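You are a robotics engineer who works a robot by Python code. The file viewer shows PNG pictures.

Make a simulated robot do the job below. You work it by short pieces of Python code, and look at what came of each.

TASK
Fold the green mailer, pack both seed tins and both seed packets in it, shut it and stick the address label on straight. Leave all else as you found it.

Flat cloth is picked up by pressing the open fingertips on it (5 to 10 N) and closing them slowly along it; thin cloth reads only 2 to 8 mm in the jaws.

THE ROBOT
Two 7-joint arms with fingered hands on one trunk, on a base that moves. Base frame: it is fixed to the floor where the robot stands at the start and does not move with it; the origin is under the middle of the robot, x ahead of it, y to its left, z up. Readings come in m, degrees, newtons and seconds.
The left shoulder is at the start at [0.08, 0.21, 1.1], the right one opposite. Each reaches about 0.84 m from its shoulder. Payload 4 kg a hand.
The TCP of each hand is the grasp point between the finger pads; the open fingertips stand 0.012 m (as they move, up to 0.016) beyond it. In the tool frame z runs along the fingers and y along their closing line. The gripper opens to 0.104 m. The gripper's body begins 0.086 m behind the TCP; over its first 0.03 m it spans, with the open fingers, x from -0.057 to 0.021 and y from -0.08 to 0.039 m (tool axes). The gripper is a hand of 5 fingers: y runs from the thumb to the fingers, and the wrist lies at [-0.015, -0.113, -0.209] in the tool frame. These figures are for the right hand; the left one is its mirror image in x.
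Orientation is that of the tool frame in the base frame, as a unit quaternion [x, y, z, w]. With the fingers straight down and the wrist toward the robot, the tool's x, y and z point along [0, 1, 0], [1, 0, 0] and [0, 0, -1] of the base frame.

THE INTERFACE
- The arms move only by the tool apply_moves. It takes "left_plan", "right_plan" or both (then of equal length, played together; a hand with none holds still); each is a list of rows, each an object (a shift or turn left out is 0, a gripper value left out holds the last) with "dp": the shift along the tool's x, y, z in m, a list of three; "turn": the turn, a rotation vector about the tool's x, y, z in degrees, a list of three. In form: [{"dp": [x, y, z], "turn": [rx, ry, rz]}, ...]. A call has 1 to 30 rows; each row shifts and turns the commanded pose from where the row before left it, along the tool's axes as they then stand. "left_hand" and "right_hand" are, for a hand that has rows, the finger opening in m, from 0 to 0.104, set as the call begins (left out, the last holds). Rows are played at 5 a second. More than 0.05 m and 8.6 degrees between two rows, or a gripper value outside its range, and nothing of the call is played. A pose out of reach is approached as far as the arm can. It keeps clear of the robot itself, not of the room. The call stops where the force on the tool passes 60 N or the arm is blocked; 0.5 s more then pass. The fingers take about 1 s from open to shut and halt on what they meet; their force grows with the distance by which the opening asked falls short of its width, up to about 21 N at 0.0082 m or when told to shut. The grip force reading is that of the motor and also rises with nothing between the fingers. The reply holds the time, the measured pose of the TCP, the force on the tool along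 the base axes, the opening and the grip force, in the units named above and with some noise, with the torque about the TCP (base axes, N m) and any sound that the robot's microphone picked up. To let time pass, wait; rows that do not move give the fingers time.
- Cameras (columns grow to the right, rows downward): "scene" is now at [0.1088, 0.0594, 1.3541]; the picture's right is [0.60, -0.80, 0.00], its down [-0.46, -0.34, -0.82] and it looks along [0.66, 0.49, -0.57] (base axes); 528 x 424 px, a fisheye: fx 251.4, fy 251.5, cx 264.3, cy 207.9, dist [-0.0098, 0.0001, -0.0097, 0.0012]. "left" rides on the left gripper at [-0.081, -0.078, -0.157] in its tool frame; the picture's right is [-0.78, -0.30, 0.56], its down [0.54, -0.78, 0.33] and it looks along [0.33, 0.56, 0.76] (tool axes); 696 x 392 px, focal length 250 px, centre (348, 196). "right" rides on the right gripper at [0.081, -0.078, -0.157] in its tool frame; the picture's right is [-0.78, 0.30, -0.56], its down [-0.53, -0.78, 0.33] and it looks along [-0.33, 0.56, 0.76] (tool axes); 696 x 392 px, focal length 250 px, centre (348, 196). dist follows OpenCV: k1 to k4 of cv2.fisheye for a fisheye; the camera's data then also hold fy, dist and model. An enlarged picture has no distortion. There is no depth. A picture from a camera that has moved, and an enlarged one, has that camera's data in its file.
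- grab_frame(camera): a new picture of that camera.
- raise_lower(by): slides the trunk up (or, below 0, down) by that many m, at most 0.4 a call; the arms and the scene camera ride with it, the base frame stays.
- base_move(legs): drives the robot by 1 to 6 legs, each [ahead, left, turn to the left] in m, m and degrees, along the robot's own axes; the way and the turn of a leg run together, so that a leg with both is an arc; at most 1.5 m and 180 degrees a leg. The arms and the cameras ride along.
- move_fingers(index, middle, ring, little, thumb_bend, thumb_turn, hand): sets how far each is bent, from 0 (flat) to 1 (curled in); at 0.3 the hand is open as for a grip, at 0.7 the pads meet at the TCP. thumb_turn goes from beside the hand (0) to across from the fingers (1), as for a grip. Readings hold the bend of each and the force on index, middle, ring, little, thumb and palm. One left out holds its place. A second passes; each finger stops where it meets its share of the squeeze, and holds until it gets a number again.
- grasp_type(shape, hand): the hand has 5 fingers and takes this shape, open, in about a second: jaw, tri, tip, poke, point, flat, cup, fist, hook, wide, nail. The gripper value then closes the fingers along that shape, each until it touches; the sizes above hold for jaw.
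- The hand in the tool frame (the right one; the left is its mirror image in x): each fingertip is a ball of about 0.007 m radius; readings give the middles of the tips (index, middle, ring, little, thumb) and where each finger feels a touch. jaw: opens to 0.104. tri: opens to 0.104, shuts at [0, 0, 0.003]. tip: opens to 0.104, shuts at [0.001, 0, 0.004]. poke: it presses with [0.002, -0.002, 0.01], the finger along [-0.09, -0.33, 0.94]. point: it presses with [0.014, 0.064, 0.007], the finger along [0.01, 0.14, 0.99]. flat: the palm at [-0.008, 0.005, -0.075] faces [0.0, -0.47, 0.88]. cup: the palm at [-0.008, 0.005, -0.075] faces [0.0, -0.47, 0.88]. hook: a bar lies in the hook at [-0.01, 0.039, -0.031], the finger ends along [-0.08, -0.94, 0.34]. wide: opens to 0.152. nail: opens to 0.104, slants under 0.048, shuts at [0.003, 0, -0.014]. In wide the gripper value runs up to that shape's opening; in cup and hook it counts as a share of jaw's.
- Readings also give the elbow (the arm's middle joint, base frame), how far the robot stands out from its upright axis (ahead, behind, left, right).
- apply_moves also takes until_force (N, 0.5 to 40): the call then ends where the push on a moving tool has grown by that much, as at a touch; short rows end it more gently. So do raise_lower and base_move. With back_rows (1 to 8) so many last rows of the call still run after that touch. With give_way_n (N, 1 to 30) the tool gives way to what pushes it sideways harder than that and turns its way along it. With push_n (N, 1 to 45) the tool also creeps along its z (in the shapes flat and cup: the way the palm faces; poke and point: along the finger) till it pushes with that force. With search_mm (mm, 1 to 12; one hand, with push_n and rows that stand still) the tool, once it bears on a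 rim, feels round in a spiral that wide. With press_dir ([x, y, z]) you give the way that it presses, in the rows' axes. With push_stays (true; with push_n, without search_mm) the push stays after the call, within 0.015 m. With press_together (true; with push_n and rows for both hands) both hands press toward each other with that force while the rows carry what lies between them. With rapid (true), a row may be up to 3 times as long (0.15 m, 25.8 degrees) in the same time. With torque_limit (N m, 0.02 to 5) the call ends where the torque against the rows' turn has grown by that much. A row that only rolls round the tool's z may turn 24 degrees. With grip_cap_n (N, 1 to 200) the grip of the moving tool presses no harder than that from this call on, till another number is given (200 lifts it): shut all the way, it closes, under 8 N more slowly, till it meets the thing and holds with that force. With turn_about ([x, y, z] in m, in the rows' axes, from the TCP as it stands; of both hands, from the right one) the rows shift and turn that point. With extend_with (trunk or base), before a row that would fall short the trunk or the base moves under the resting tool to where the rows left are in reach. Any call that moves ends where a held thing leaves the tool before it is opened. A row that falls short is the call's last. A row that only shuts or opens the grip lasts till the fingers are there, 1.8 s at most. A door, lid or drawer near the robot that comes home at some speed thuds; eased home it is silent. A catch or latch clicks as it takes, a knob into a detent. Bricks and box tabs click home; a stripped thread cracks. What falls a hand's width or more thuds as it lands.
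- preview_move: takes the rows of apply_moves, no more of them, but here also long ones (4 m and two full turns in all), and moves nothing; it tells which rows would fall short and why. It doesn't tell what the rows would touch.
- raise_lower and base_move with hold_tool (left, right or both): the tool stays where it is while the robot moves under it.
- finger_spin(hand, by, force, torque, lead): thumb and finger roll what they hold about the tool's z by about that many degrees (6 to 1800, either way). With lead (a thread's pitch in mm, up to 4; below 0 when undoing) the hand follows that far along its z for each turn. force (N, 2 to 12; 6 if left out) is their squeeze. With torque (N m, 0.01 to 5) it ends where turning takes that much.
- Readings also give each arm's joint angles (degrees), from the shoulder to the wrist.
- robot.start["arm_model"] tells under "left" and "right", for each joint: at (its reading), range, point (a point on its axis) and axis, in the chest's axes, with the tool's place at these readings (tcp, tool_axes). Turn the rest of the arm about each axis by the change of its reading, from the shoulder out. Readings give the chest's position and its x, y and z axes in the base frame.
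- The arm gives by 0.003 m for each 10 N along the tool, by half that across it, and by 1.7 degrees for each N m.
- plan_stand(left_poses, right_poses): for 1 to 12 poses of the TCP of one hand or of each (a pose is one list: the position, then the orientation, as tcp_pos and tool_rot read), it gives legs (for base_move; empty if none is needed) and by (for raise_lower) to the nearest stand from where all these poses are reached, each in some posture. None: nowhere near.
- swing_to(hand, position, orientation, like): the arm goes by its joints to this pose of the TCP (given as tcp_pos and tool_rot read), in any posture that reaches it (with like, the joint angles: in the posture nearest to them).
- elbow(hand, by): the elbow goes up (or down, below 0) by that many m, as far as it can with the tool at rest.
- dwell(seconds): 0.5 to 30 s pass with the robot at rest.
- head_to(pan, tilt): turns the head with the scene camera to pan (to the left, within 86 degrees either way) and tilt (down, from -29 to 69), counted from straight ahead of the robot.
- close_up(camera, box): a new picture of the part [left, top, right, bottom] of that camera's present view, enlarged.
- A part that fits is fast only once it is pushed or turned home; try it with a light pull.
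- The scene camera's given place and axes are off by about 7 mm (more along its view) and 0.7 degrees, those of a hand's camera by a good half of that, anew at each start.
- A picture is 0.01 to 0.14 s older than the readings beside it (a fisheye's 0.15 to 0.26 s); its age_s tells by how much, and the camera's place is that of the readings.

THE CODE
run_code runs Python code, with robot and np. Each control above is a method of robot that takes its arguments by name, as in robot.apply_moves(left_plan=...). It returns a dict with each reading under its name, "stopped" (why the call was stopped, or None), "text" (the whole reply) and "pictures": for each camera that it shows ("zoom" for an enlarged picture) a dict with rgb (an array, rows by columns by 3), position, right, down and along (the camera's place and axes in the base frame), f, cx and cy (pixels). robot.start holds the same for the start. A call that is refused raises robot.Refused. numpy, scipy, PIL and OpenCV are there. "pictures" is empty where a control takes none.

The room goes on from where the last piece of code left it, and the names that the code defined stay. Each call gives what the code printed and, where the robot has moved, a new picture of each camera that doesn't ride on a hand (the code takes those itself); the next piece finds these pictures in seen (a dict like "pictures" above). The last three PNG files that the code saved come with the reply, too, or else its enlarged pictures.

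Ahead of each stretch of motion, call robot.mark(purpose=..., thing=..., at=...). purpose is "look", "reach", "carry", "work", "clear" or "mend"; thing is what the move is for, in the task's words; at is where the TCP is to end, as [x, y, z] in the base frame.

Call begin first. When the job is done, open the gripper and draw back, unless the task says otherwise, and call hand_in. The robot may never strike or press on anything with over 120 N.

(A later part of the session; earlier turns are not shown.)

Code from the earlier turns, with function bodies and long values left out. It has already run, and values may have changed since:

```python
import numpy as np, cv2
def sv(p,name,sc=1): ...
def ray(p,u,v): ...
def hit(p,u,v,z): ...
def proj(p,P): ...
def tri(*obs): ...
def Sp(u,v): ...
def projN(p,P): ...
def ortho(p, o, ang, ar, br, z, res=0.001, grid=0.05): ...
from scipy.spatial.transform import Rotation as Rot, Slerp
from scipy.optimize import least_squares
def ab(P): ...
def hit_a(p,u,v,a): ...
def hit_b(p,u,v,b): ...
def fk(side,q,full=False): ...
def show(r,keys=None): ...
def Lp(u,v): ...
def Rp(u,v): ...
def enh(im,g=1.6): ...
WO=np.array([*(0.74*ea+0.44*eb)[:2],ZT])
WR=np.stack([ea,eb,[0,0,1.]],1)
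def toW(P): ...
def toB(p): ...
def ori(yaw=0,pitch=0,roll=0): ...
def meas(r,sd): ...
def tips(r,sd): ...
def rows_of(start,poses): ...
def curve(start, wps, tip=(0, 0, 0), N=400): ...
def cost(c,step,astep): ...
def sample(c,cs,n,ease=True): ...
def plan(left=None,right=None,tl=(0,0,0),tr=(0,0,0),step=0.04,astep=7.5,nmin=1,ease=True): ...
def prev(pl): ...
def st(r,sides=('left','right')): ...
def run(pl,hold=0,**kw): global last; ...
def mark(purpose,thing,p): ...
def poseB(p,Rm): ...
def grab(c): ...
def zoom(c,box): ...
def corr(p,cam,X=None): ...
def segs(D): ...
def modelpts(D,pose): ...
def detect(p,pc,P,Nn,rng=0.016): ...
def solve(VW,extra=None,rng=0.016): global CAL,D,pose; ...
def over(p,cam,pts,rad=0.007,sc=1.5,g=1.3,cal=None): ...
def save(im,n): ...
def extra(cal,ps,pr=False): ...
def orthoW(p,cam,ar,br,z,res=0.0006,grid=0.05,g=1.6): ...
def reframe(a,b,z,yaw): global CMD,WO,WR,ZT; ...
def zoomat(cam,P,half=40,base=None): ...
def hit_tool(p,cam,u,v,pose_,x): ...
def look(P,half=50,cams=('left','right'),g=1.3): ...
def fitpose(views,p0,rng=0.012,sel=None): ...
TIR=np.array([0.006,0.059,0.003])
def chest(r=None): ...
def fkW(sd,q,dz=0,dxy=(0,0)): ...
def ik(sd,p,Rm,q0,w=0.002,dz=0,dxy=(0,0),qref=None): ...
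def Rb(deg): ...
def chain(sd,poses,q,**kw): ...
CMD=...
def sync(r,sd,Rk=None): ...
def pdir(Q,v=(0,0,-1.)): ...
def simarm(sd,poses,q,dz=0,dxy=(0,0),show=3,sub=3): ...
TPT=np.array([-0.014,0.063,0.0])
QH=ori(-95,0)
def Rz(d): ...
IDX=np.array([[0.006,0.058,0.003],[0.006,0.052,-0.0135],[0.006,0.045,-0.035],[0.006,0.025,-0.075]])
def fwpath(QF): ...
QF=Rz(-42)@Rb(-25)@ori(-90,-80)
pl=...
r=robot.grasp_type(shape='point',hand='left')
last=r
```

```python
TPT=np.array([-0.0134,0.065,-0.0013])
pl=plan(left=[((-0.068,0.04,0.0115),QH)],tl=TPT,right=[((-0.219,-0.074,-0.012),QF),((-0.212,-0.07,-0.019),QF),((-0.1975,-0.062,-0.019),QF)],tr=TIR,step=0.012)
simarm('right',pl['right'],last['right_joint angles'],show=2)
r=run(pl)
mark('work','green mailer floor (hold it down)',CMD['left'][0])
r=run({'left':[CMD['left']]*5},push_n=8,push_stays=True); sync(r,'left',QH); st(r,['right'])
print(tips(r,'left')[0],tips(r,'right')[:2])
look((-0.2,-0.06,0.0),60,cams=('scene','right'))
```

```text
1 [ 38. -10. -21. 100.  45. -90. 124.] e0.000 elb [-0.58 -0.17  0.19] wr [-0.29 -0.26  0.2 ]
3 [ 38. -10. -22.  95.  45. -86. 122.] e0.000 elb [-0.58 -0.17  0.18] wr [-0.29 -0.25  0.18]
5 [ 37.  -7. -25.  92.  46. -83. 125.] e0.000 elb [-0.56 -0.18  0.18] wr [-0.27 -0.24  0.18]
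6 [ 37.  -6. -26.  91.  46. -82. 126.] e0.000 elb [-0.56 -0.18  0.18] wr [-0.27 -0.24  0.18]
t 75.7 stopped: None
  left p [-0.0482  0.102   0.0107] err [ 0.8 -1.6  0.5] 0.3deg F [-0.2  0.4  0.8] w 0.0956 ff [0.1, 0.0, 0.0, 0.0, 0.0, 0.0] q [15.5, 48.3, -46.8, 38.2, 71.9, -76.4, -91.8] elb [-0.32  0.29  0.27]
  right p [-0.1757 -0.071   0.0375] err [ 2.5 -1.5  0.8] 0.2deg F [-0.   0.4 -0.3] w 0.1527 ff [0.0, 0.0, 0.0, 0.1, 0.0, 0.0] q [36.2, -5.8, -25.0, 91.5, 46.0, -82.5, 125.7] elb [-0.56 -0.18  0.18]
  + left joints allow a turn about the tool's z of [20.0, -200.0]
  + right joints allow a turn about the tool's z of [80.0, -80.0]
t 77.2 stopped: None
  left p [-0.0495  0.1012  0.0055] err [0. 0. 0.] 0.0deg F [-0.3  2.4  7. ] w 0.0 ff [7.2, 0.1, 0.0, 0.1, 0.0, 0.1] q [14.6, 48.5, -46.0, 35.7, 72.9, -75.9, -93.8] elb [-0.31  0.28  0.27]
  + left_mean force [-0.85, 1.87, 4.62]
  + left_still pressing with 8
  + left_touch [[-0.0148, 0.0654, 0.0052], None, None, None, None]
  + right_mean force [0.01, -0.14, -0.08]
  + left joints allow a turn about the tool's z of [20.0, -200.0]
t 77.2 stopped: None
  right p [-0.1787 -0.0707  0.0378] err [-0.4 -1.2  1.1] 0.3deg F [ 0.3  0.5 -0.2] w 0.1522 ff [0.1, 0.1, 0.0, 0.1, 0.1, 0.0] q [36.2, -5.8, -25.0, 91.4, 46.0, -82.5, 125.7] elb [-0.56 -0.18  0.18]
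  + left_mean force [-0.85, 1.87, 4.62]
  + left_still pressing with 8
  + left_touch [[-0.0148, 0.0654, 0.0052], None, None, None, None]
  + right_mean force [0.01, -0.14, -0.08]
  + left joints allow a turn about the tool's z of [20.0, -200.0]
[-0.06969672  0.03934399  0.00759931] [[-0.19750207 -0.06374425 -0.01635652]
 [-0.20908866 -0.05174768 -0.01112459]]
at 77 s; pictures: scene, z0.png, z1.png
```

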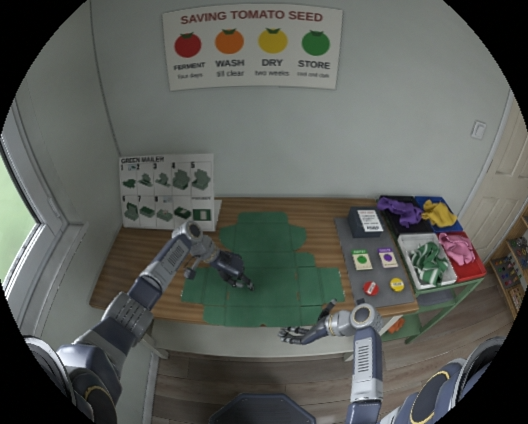

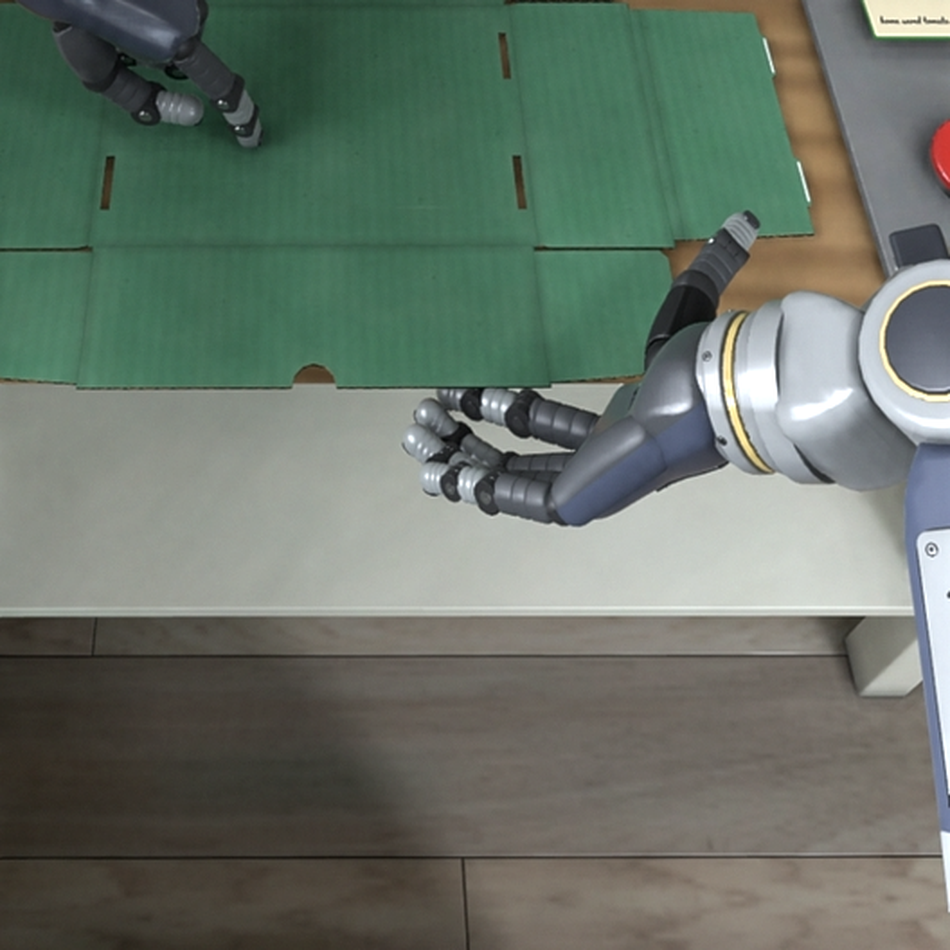

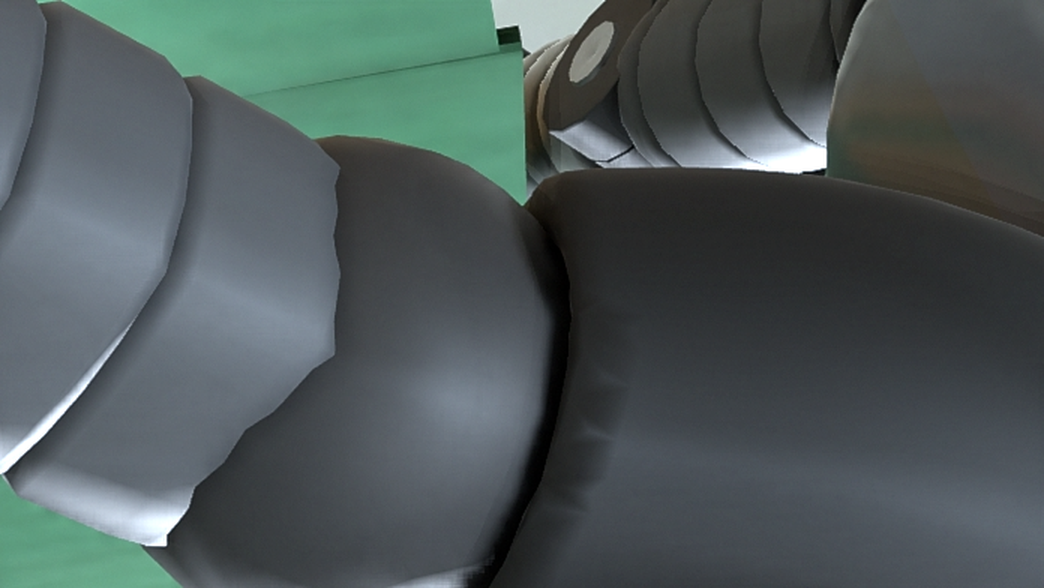

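```python
AC=-0.1324
def fw(th,r=0.059,d=0.008,b=-0.062):
    t=np.radians(th); return np.array([AC-r*np.cos(t)-d*np.sin(t),b,0.001+r*np.sin(t)-d*np.cos(t)])
mark('work','green mailer, front wall',fw(115)-QF@TIR)
r=run(plan(right=[((-0.1958,-0.062,-0.008),QF),((-0.195,-0.062,0.004),QF),(fw(20),QF),(fw(35),QF),(fw(50),QF)],tr=TIR,step=0.009),hold=2)
print(r['left_contact_force'],tips(r,'right')[:2])
look((-0.17,-0.02,0.03),60,cams=('scene',)); sv(grab('left'),'z1.png',1.5)
```

```text
t 79.5 stopped: None
  right p [-0.1575 -0.0706  0.0978] err [-0.3 -1.   1.1] 0.7deg F [-3.5 -0.1 -3.2] w 0.1537 ff [4.4, 0.0, 0.0, 0.0, 0.1, 0.0] q [34.2, 0.0, -26.6, 98.4, 47.1, -88.5, 137.3] elb [-0.54 -0.2   0.18]
  + left_mean force [3.12, 0.95, 7.4]
  + left_still pressing with 8
  + left_touch [[-0.0154, 0.0674, 0.0052], None, None, None, None]
  + right_mean force [-2.42, -2.58, -3.08]
  + right_touch [[0.0061, 0.0553, 0.0003], None, None, None, None]
  + right joints allow a turn about the tool's z of [60.0, -90.0]
[2.6, 1.7, 7.7] [[-0.1789847  -0.06400965  0.04199013]
 [-0.18835689 -0.05180642  0.04903804]]
at 80 s; pictures: scene, z0.png, z1.png
```

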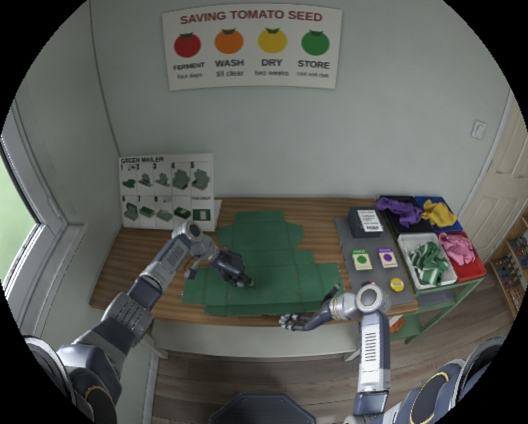

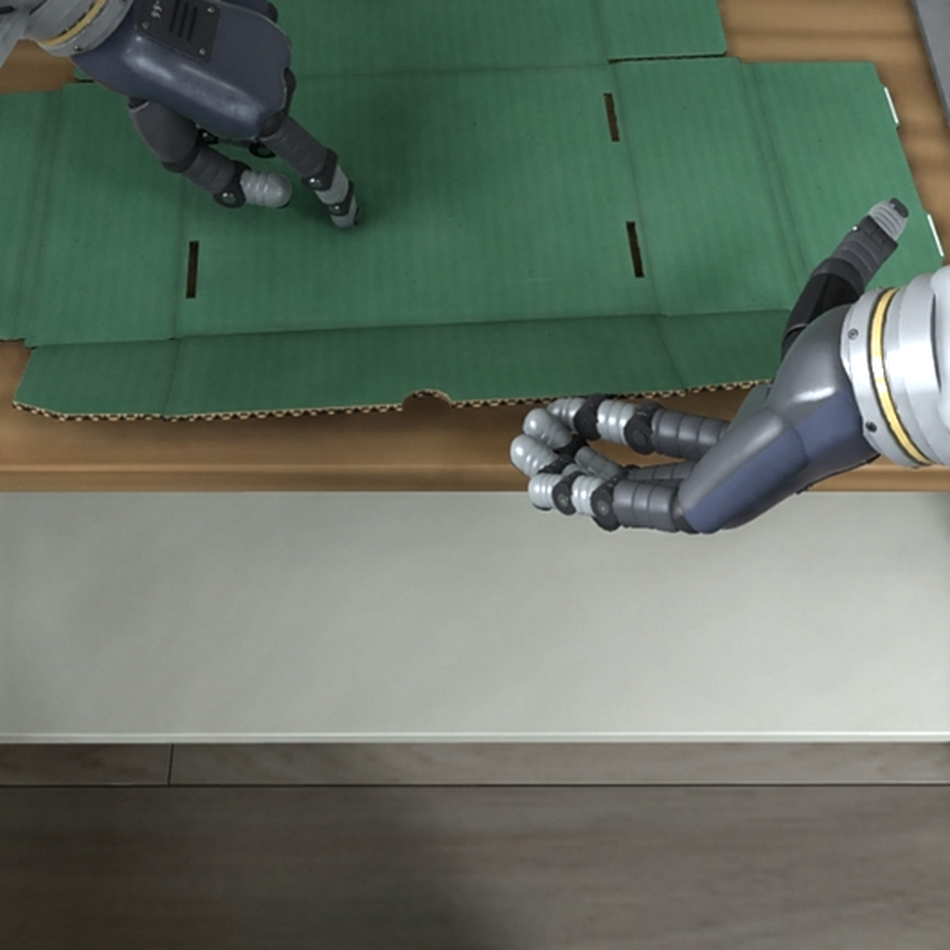

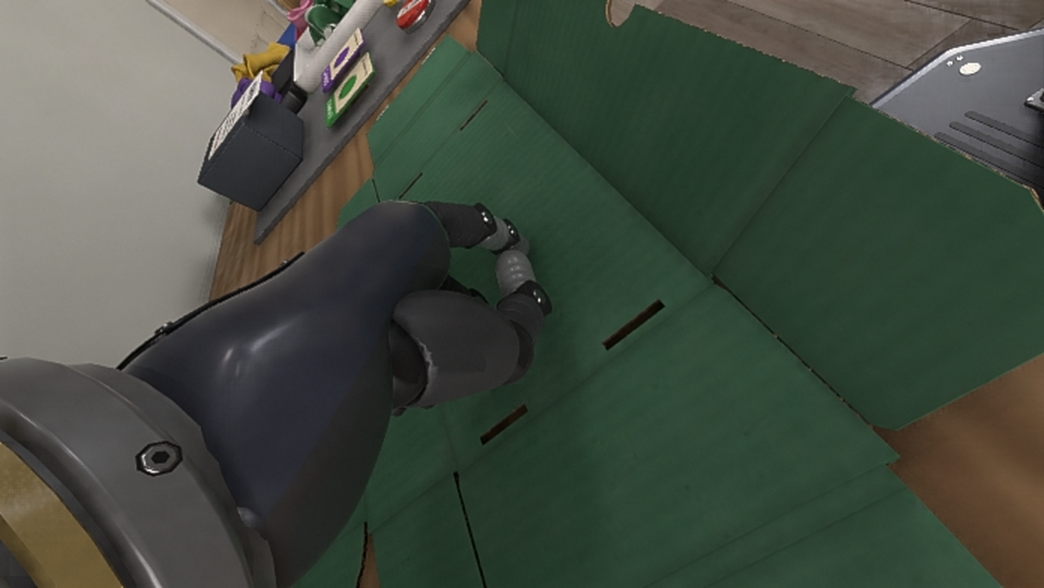

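```python
zS7=zoom('scene',[175,205,360,350])
bp=fitpose([('scene',zS7)],[-0.056,0.003,0.0015,0.05],rng=0.016,sel=lambda P:P[0]>-0.075)
save(orthoW(zS7,'scene',(-0.25,0.33),(-0.3,0.3),0.0015),'a.png')
```

```text
n 57 rms 0.59 pose [-0.0466  0.0049] 2.83
at 80 s; pictures: a.png
```

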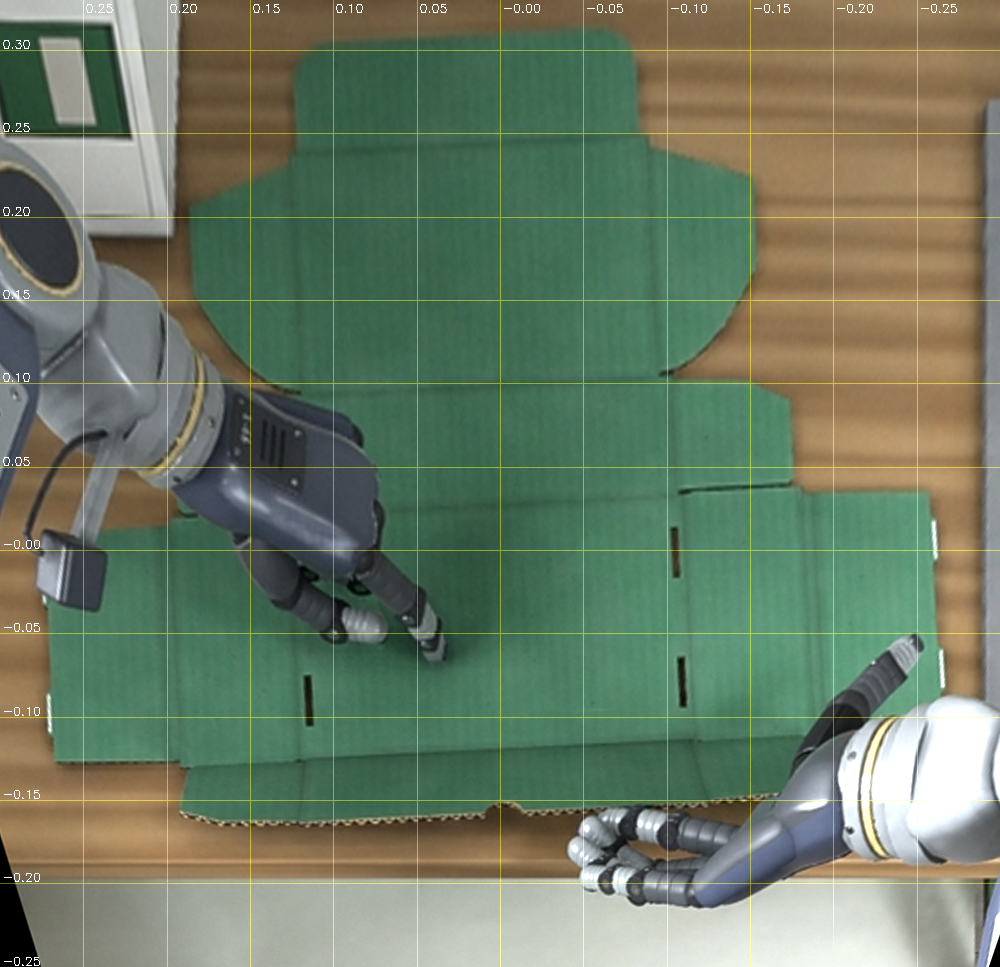

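```python
mark('work','green mailer floor (hold it down)',CMD['left'][0])
r=run({'left':[CMD['left']]*4},push_n=18,push_stays=True); sync(r,'left',QH); print(tips(r,'left')[0],r['left_fingertips'][0])
AC=-0.119
mark('work','green mailer, front wall',fw(112)-QF@TIR)
r=run(plan(right=[(fw(55,0.067,b=-0.054),QF),(fw(75,0.065,b=-0.043),QF),(fw(95,0.063,b=-0.032),QF),(fw(114,0.062,b=-0.026),QF)],tr=TIR,step=0.013),hold=2)
print(r['left_contact_force'],tips(r,'right')[:2],tips(r,'left')[0])
zS7=zoom('scene',[175,205,360,350])
bp=fitpose([('scene',zS7)],bp,rng=0.016,sel=lambda P:P[0]>-0.075)
look((-0.10,-0.02,0.03),60,cams=('scene',)); sv(grab('left'),'z1.png',1.5)
```

```text
t 80.6 stopped: None
  left p [-0.0458  0.0991  0.0034] err [0. 0. 0.] 0.0deg F [ 5.5  2.8 15.7] w 0.0 ff [15.9, 0.0, 0.0, 0.1, 0.0, 0.1] q [14.1, 48.7, -45.1, 34.1, 73.9, -75.2, -94.9] elb [-0.31  0.28  0.27]
  + left_mean force [3.07, 3.02, 13.31]
  + left_still pressing with 18
  + left_touch [[-0.0169, 0.067, 0.0057], None, None, None, None]
  + right_mean force [-1.64, -2.05, -3.66]
  + right_touch [[0.0074, 0.0561, 0.0018], None, None, None, None]
  + left joints allow a turn about the tool's z of [20.0, -200.0]
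[-0.06552169  0.03766596  0.00632114] [-0.0148, 0.0629, -0.0005]
t 82.7 stopped: None
  right p [-0.0837 -0.0326  0.1202] err [-1.9  0.9  3.6] 0.5deg F [-3.3 -2.   0.4] w 0.1533 ff [3.0, 0.0, 0.1, 0.0, 0.0, 0.0] q [27.5, 17.1, -34.8, 87.1, 53.1, -79.5, 150.1] elb [-0.46 -0.25  0.18]
  + left_mean force [2.35, 3.36, 16.89]
  + left_still pressing with 18
  + left_touch [[-0.0162, 0.0671, 0.0047], None, None, None, None]
  + right_mean force [-2.12, -3.08, -0.2]
  + right_touch [[0.008, 0.0583, 0.0064], None, None, None, None]
  + right joints allow a turn about the tool's z of [50.0, -360.0]
[2.7, 2.9, 17.2] [[-0.10474809 -0.02447871  0.06589035]
 [-0.11454734 -0.01370633  0.0714922 ]] [-0.06519707  0.03749066  0.00645523]
n 49 rms 0.37 pose [-0.0473  0.0051] 2.76
at 83 s; pictures: scene, z0.png, z1.png
```

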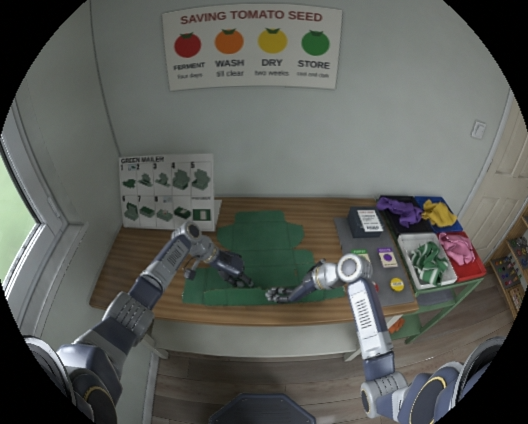

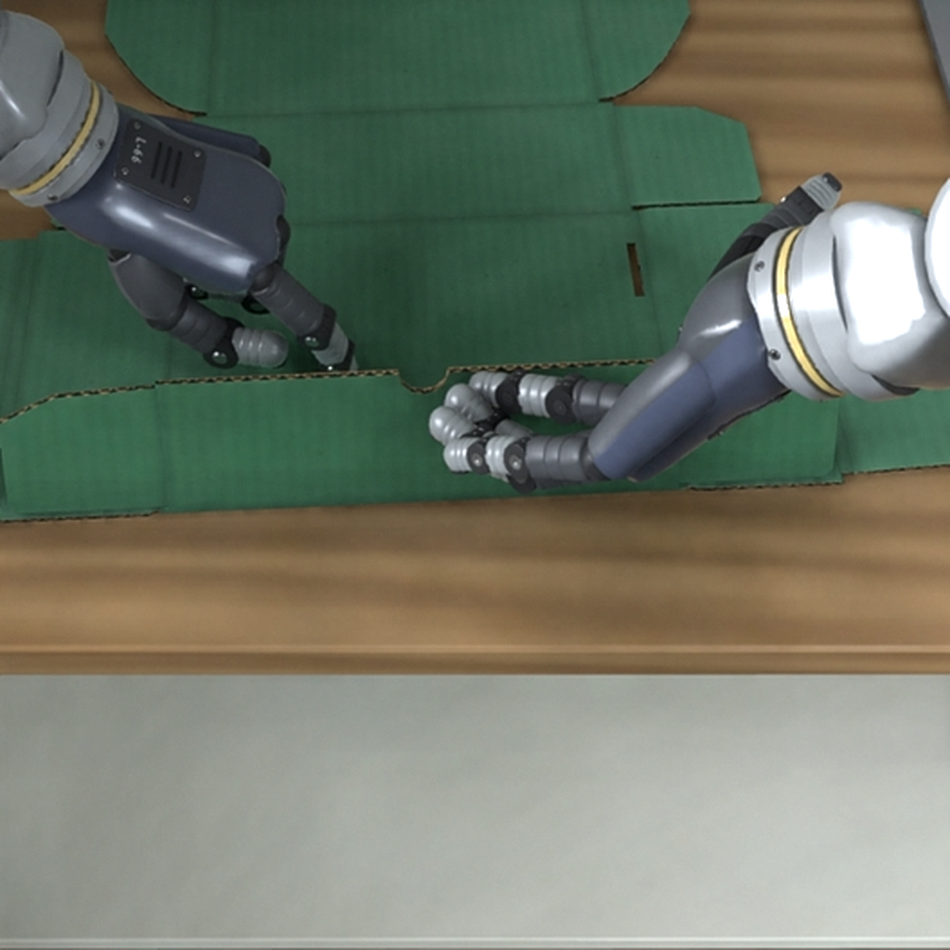

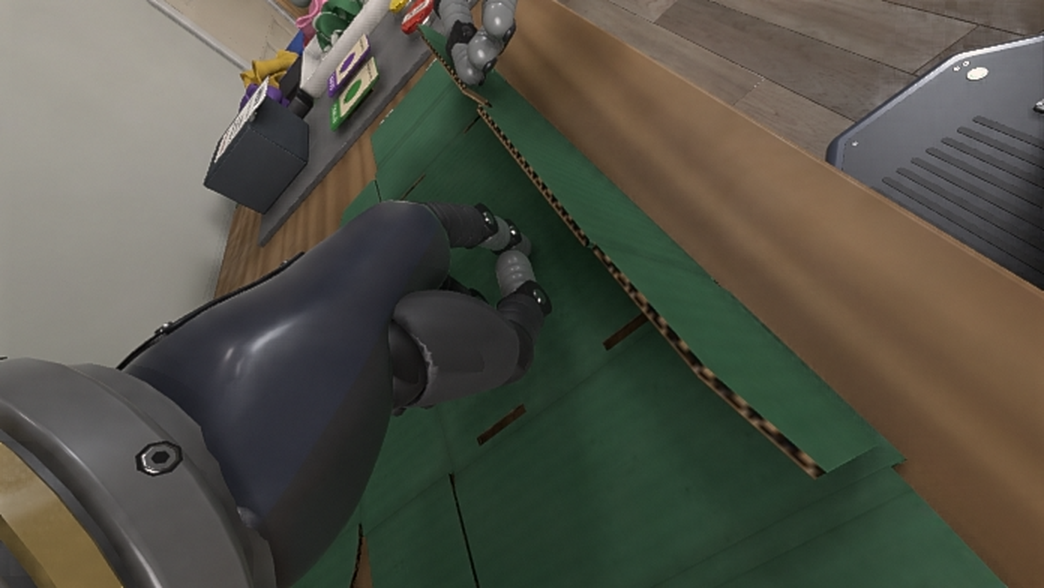

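```python
def Rax(ax,deg): return Rot.from_rotvec(np.array(ax,float)*np.radians(deg)).as_matrix()
G=dict(A=0.0745,B=0.117,HF=0.0705,HB=0.0725,BE=0.114,LE=0.0703,HO=0.072,ST=0.008,HI=0.068,LL=0.1435,BL=0.107,LW=0.0615,LT=0.0654)
ANG=dict(f=0,k=0,efl=0,efr=0,ekl=0,ekr=0,sl=0,sr=0,s2l=0,s2r=0,s3l=0,s3r=0,lid=0,wl=0,wr=0,t=0)
def boxmodel(bp,ang):
    g=G; out={}; fr={}
    M0=(np.array(bp[:3],float),Rz(np.degrees(bp[3]))@(Rb(bp[4]) if len(bp)>4 else np.eye(3)))
    def ch(M,o,ax,deg): return (M[0]+M[1]@np.array(o,float),M[1]@Rax(ax,deg))
    def put(n,M,pts): out[n]=np.array([M[0]+M[1]@np.array([x,y,0.]) for x,y in pts]); fr[n]=M
    A,B=g['A'],g['B']
    put('base',M0,[(-A,-B),(A,-B),(A,B),(-A,B)])
    F=ch(M0,(-A,0,0),(0,1,0),ang['f']); put('front',F,[(0,-g['BE']),(-g['HF'],-g['BE']),(-g['HF'],g['BE']),(0,g['BE'])])
    K=ch(M0,(A,0,0),(0,-1,0),ang['k']); put('back',K,[(0,-g['BE']),(g['HB'],-g['BE']),(g['HB'],g['BE']),(0,g['BE'])])
    Ld=ch(K,(g['HB'],0,0),(0,-1,0),ang['lid']); put('lid',Ld,[(0,-g['BL']),(g['LL'],-g['BL']),(g['LL'],g['BL']),(0,g['BL'])])
    T=ch(Ld,(g['LL'],0,0),(0,-1,0),ang['t']); put('tuck',T,[(0,-.104),(.05,-.102),(g['LT'],-.085),(g['LT'],.085),(.05,.102),(0,.104)])
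    for n,sg in (('l',1),('r',-1)):
        for nm,M,sa in (('ef',F,-1),('ek',K,1)):
            E=ch(M,(0,sg*g['BE'],0),(sg,0,0),ang[nm+n]); put(nm+n,E,[(sa*.002,0),(sa*.003,sg*g['LE']),(sa*.053,sg*g['LE']),(sa*.065,sg*.045),(sa*.069,0)])
        S1=ch(M0,(0,sg*B,0),(sg,0,0),ang['s'+n]); put('s'+n,S1,[(-A,0),(-A,sg*g['HO']),(A,sg*g['HO']),(A,0)])
        S2=ch(S1,(0,sg*g['HO'],0),(sg,0,0),ang['s2'+n]); put('s2'+n,S2,[(-.071,0),(-.071,sg*g['ST']),(.071,sg*g['ST']),(.071,0)])
        S3=ch(S2,(0,sg*g['ST'],0),(sg,0,0),ang['s3'+n]); put('s3'+n,S3,[(-.071,0),(-.0685,sg*g['HI']),(.0685,sg*g['HI']),(.071,0)])
        Wg=ch(Ld,(0,sg*g['BL'],0),(sg,0,0),ang['w'+n]); put('w'+n,Wg,[(.002,0),(.012,sg*.022),(.035,sg*.045),(.063,sg*g['LW']),(.118,sg*g['LW']),(.138,0)])
    return out,fr
def wire(p,cam,bp,ang,sc=None,g=1.3,only=None,pts=()):
    sc=sc or (1.8 if cam=='scene' else 1.5)
    im=over(p,cam,pts,sc=sc,g=g); pc=corr(p,cam)
    for n,P in boxmodel(bp,ang)[0].items():
        if only and n not in only: continue
        for i in range(len(P)):
            Q=np.linspace(P[i],P[(i+1)%len(P)],12); B=WO+Q@WR.T
            ok=(B-pc['position'])@pc['along']>0.02; u,v=projN(pc,B[ok])
            if ok.sum()>1: cv2.polylines(im,[np.clip(np.c_[(u+.5)*sc,(v+.5)*sc]*16,-1e6,1e6).astype(np.int32)],False,(255,80,255),1,cv2.LINE_AA,4)
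    return im
def views3(P,hs=60,hh=348,cams=('scene','left','right')):
    o={}
    for c in cams: o[c]=zoomat(c,P,hs) if c=='scene' else (grab(c) if hh>=348 else zoomat(c,P,hh))
    return o
def showv(V,bp=None,ang=None,**kw):
    for i,(c,p) in enumerate(V.items()):
        save(wire(p,c,bp,ang,g=1.6 if c=='left' else 1.25,**kw) if ang is not None else over(p,c,[],sc=1.8 if c=='scene' else 1.5,g=1.6 if c=='left' else 1.25),'z%d.png'%i)
def fitang(key,panel,vi,obs,bp,ang,x0=None):
    def res(x):
        a=dict(ang);a[key]=x[0];P=boxmodel(bp,a)[0][panel][vi]
        return np.concatenate([np.cross(toB(P)-corr(p,c)['position'],ray(corr(p,c),u,v)) for c,p,u,v in obs])*1000
    so=least_squares(res,[ang[key] if x0 is None else x0]); print(key,so.x.round(1),'res mm',np.linalg.norm(so.fun).round(1)); return float(so.x[0])
ANG['f']=112
r=run(plan(right=[(fw(98,0.062,b=-0.028),QF),(fw(82,0.062,b=-0.03),QF)],tr=TIR,step=0.012),hold=2)
V=views3((-0.10,0.0,0.03),cams=('scene','left')); ANG['f']=88; showv(V,bp,ANG)
```

```text
t 83.8 stopped: None
  right p [-0.1175 -0.0365  0.1196] err [-1.2  1.1  2.6] 0.2deg F [-1.7  0.4  1. ] w 0.1525 ff [1.4, 0.0, 0.1, 0.0, 0.1, 0.1] q [30.5, 9.8, -34.0, 94.2, 49.9, -82.5, 148.2] elb [-0.49 -0.23  0.18]
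  + left_mean force [2.85, 2.84, 17.28]
  + left_still pressing with 18
  + left_touch [[-0.0161, 0.066, 0.0052], None, None, None, None]
  + right_mean force [-1.88, -0.18, 0.45]
  + right_touch [[0.0069, 0.0533, 0.0065], None, None, None, None]
  + right joints allow a turn about the tool's z of [50.0, -360.0]
at 84 s; pictures: scene, z0.png, z1.png
```

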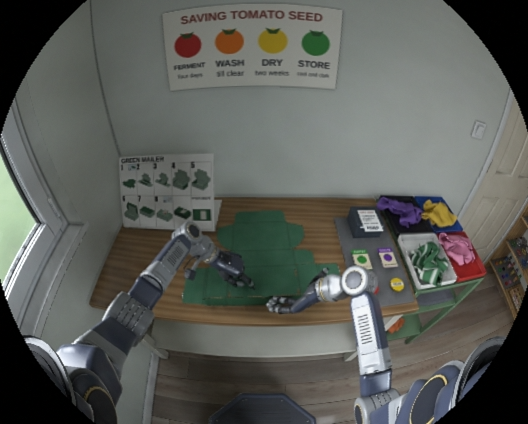

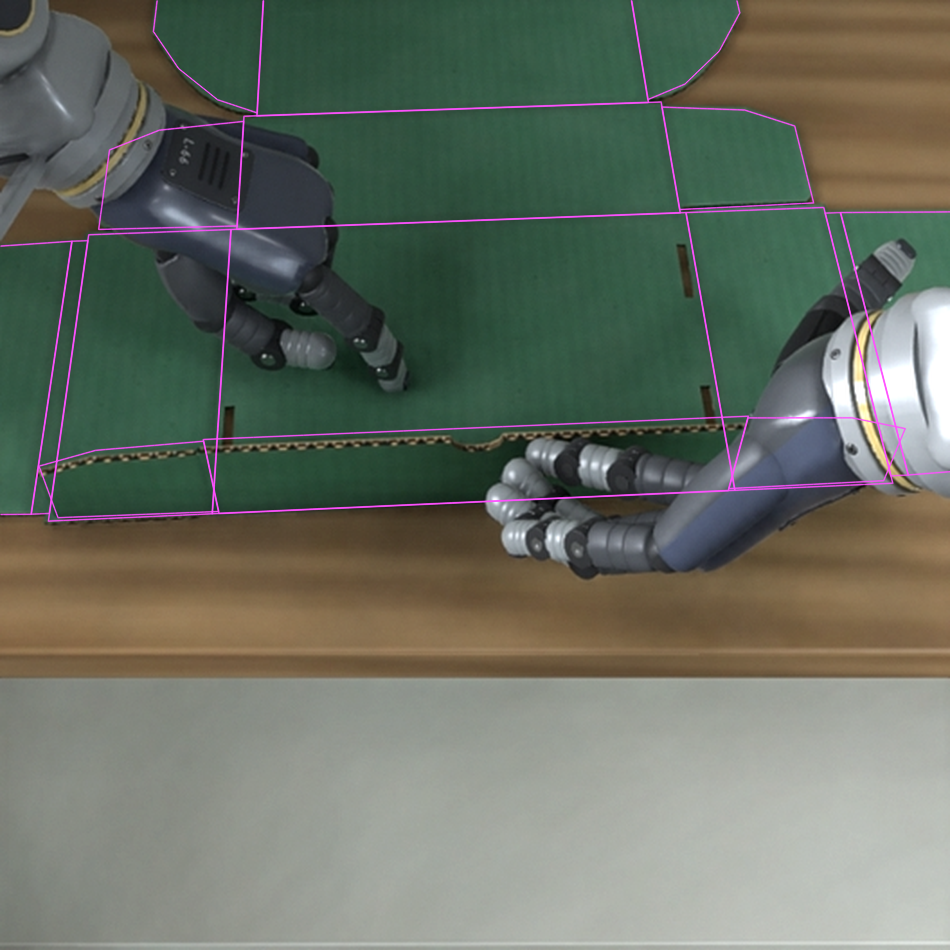

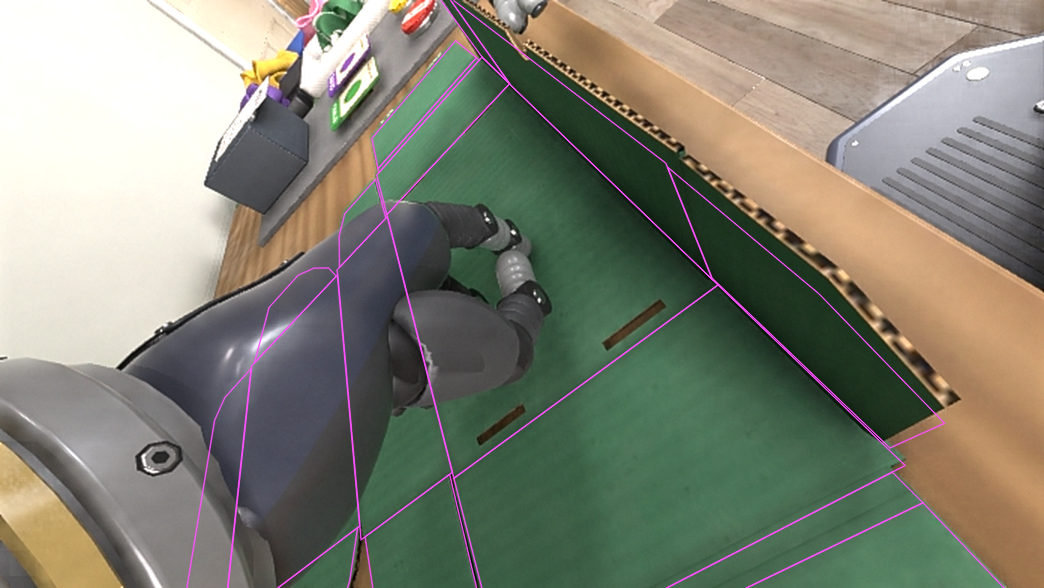

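```python
mark('clear','green mailer, front wall',fw(48,0.066,b=-0.04)-QF@TIR)
r=run(plan(right=[(fw(65,0.063,b=-0.034),QF),(fw(48,0.066,b=-0.04),QF)],tr=TIR,step=0.012),hold=2)
V=views3((-0.10,0.0,0.03),cams=('scene','left')); ANG['f']=62; showv(V,bp,ANG)
```

```text
t 85.3 stopped: None
  right p [-0.1492 -0.0456  0.1014] err [0.7 1.9 1. ] 0.3deg F [ 0.8 -0.4 -0.3] w 0.1517 ff [0.0, 0.0, 0.0, 0.0, 0.0, 0.0] q [33.8, 1.3, -31.7, 98.1, 46.9, -84.7, 141.5] elb [-0.53 -0.21  0.17]
  + left_mean force [1.97, 3.1, 17.1]
  + left_still pressing with 18
  + left_touch [[-0.0158, 0.0668, 0.0052], None, None, None, None]
  + right_mean force [-0.18, -0.26, -0.05]
  + right joints allow a turn about the tool's z of [60.0, -360.0]
at 85 s; pictures: scene, z0.png, z1.png
```

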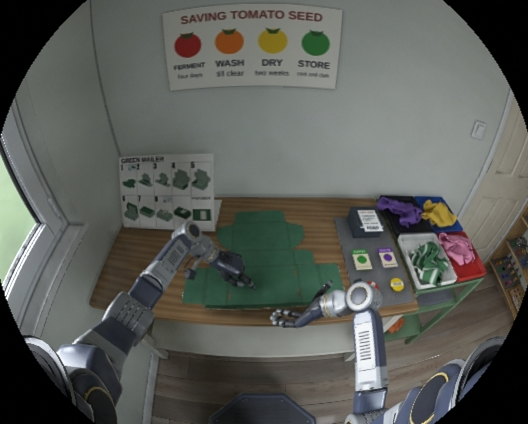

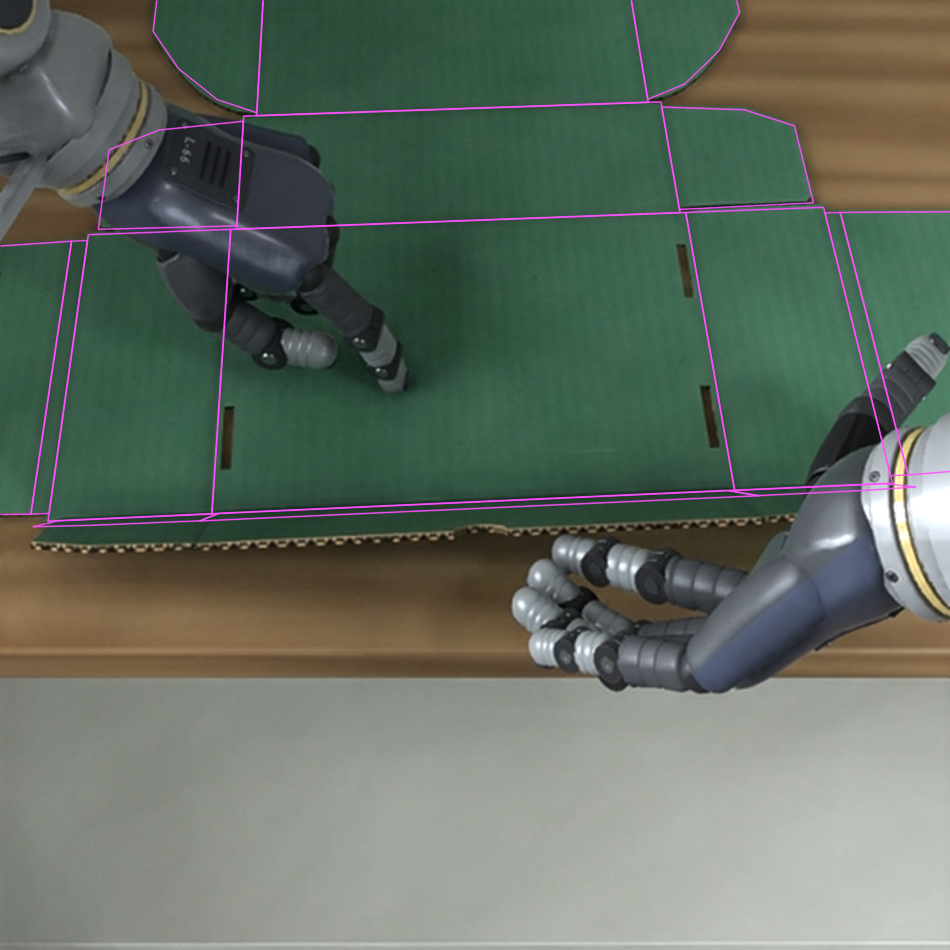

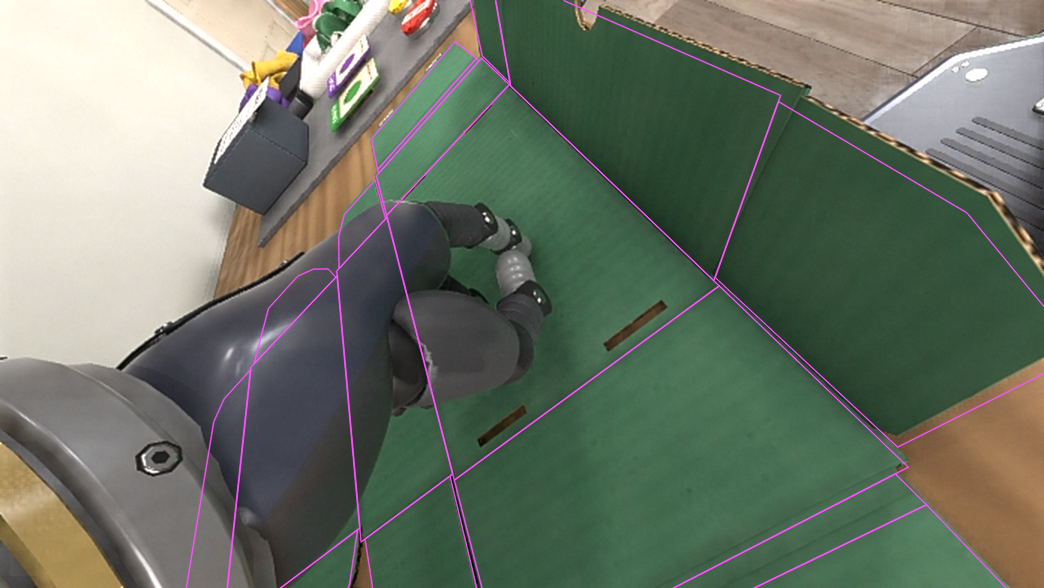

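```python
ANG['f']=fitang('f','front',2,[('left',V['left'],808/1.5,87/1.5)],bp,ANG)
QH2=ori(-72,0)
p0=CMD['left'][0]+CMD['left'][1]@TPT
pl=plan(left=[(p0+[0.003,0,0.019],QH),((-0.018,0.03,0.016),QH2),((-0.012,0.028,0.0105),QH2)],tl=TPT,step=0.014)
print(p0); simarm('left',pl['left'],last['left_joint angles'],show=3)
mark('reach','green mailer floor (hold it down)',pl['left'][-1][0])
r=run(pl); CMD['left']=(meas(r,'left')[0],QH2); print(tips(r,'left')[0])
r=run({'left':[CMD['left']]*6},push_n=18,push_stays=True); sync(r,'left',QH2); print(tips(r,'left')[0])
AC=-0.1203
mark('work','green mailer, front wall',fw(155,0.06,b=-0.024)-QF@TIR)
r=run(plan(right=[(fw(t,0.060,b=b),QF) for t,b in ((62,-0.03),(85,-0.025),(110,-0.024),(135,-0.024),(158,-0.024))],tr=TIR,step=0.016),hold=3)
print(tips(r,'right')[0])
V=views3((-0.08,0.0,0.03),cams=('scene','left')); ANG['f']=155; showv(V,bp,ANG)
```

```text
f [54.8] res mm 0.4
[-0.06760656  0.03417405 -0.00315   ]
2 [ 16.  47. -46.  41.  71. -74. -86.] e0.000 elb [-0.32  0.29  0.26] wr [-0.03  0.21  0.22]
5 [ 18.  44. -46.  46.  65. -64. -69.] e0.000 elb [-0.33  0.29  0.25] wr [-0.04  0.21  0.22]
6 [ 16.  45. -45.  43.  66. -63. -70.] e0.000 elb [-0.33  0.29  0.25] wr [-0.04  0.21  0.22]
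t 87.2 stopped: None
  left p [-0.0214  0.0959  0.0077] err [-2.   1.9 -1.5] 0.6deg F [-1.1  0.   1.8] w 0.0 ff [1.2, 0.0, 0.1, 0.0, 0.0, 0.0] q [16.8, 44.0, -44.3, 44.5, 64.6, -64.3, -70.3] elb [-0.33  0.29  0.25]
  + left_touch [[-0.0143, 0.0633, 0.0062], None, None, None, None]
  + left joints allow a turn about the tool's z of [30.0, -160.0]
[-0.01537835  0.03066868  0.00801139]
t 88.6 stopped: None
  left p [-0.0202  0.0964  0.0035] err [0. 0. 0.] 0.0deg F [-3.8  5.9 16.7] w 0.0 ff [16.8, 0.0, 0.0, 0.1, 0.0, 0.1] q [16.1, 43.9, -42.7, 41.9, 67.1, -63.4, -73.9] elb [-0.33  0.28  0.25]
  + left_mean force [-4.04, 3.4, 12.27]
  + left_still pressing with 18
  + left_touch [[-0.0155, 0.0661, 0.0052], None, None, None, None]
  + right_mean force [0.12, -0.22, 0.03]
  + left joints allow a turn about the tool's z of [30.0, -160.0]
[-0.01412487  0.03130482  0.00636654]
t 91.5 stopped: None
  right p [-0.0537 -0.0339  0.0934] err [-5.3 -2.4  6.8] 1.6deg F [-12.3  -5.4  12.7] w 0.155 ff [20.2, 0.0, 0.1, 0.1, 0.0, 0.0] q [24.4, 23.5, -35.2, 74.8, 57.3, -74.8, 146.9] elb [-0.43 -0.26  0.19]
  + left_mean force [0.32, 3.13, 16.2]
  + left_still pressing with 18
  + left_touch [[-0.0161, 0.0675, 0.0039], None, None, None, None]
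  + right_mean force [-9.0, -10.43, 12.92]
  + right_touch [[0.0015, 0.0609, 0.0071], None, None, None, None]
  + right joints allow a turn about the tool's z of [80.0, -360.0]
[-0.07735097 -0.02332451  0.04537338]
at 91 s; pictures: scene, z0.png, z1.png
```

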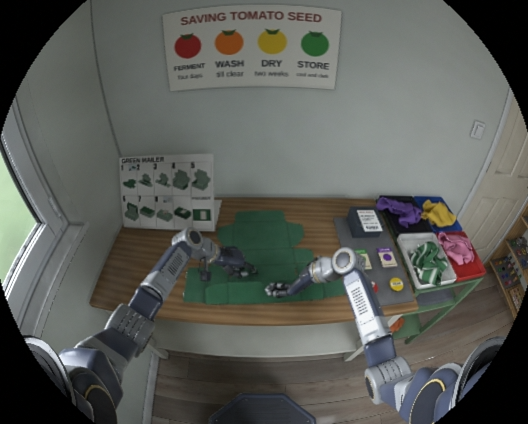

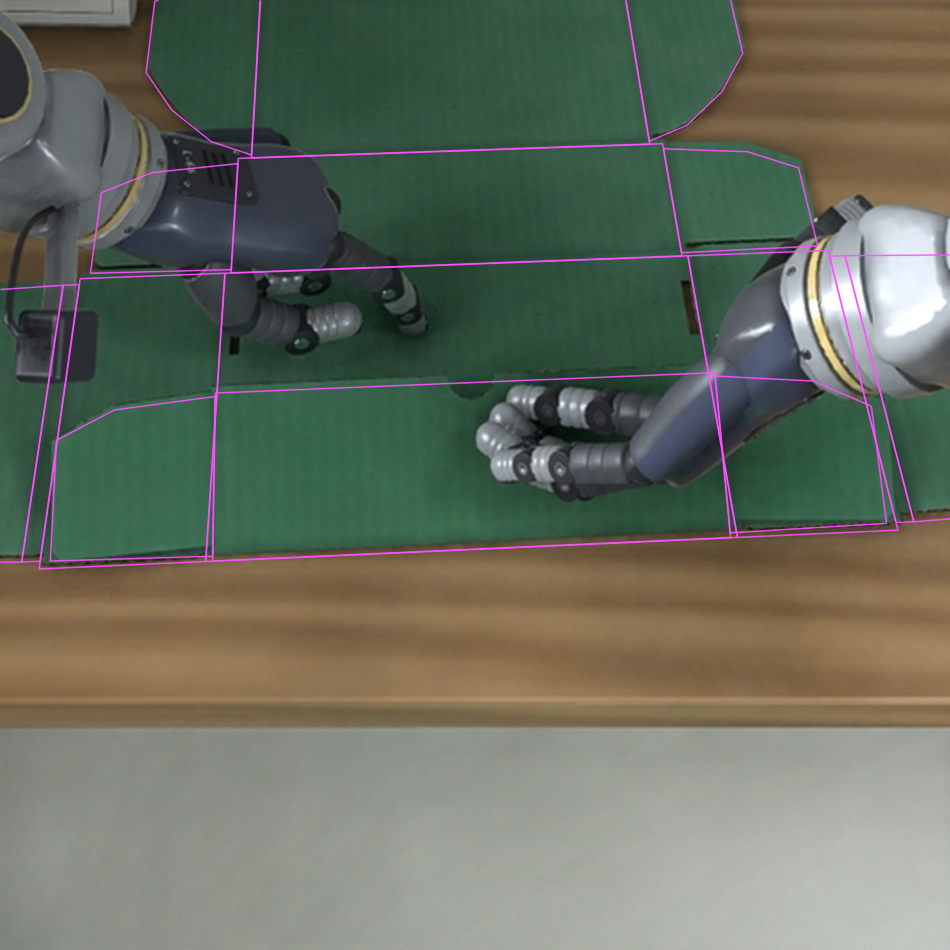

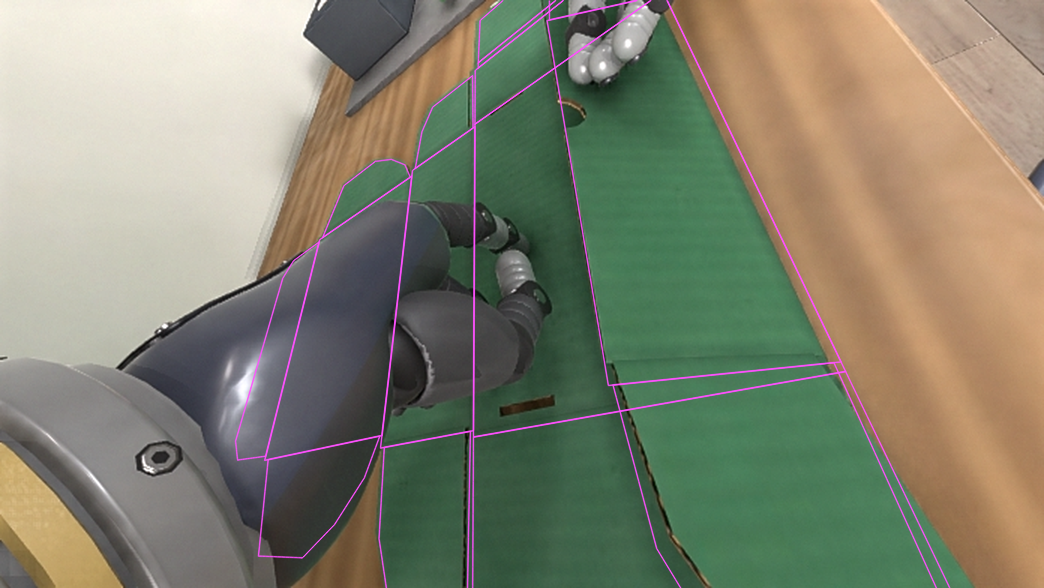

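```python
Vb=V
mark('clear','green mailer, front wall',fw(68,0.064,b=-0.04)-QF@TIR)
r=run(plan(right=[(fw(t,rr,b=b),QF) for t,rr,b in ((135,0.062,-0.025),(112,0.062,-0.026),(90,0.063,-0.03),(66,0.064,-0.04))],tr=TIR,step=0.018),hold=2)
zS7=zoom('scene',[175,205,360,350])
bp=fitpose([('scene',zS7)],bp,rng=0.012,sel=lambda P:P[0]>-0.075)
_=fitang('f','front',2,[('left',Vb['left'],612/1.5,362/1.5)],bp,dict(ANG,f=147))
V=views3((-0.10,0.0,0.03),cams=('scene','left')); ANG['f']=85; showv(V,bp,ANG)
```

```text
t 94.4 stopped: None
  right p [-0.134  -0.0466  0.1147] err [0.4 0.9 2.8] 0.3deg F [ 0.7 -0.4 -0.3] w 0.1519 ff [0.0, 0.0, 0.0, 0.0, 0.1, 0.0] q [33.0, 5.8, -32.8, 96.5, 48.7, -84.5, 144.8] elb [-0.51 -0.22  0.18]
  + left_mean force [-0.63, 2.17, 17.67]
  + left_still pressing with 18
  + left_touch [[-0.0164, 0.0666, 0.0046], None, None, None, None]
  + right_mean force [0.11, 0.11, -0.01]
  + right joints allow a turn about the tool's z of [50.0, -360.0]
n 56 rms 0.36 pose [-0.0435  0.0026] 3.03
f [138.2] res mm 1.5
at 94 s; pictures: scene, z0.png, z1.png
```

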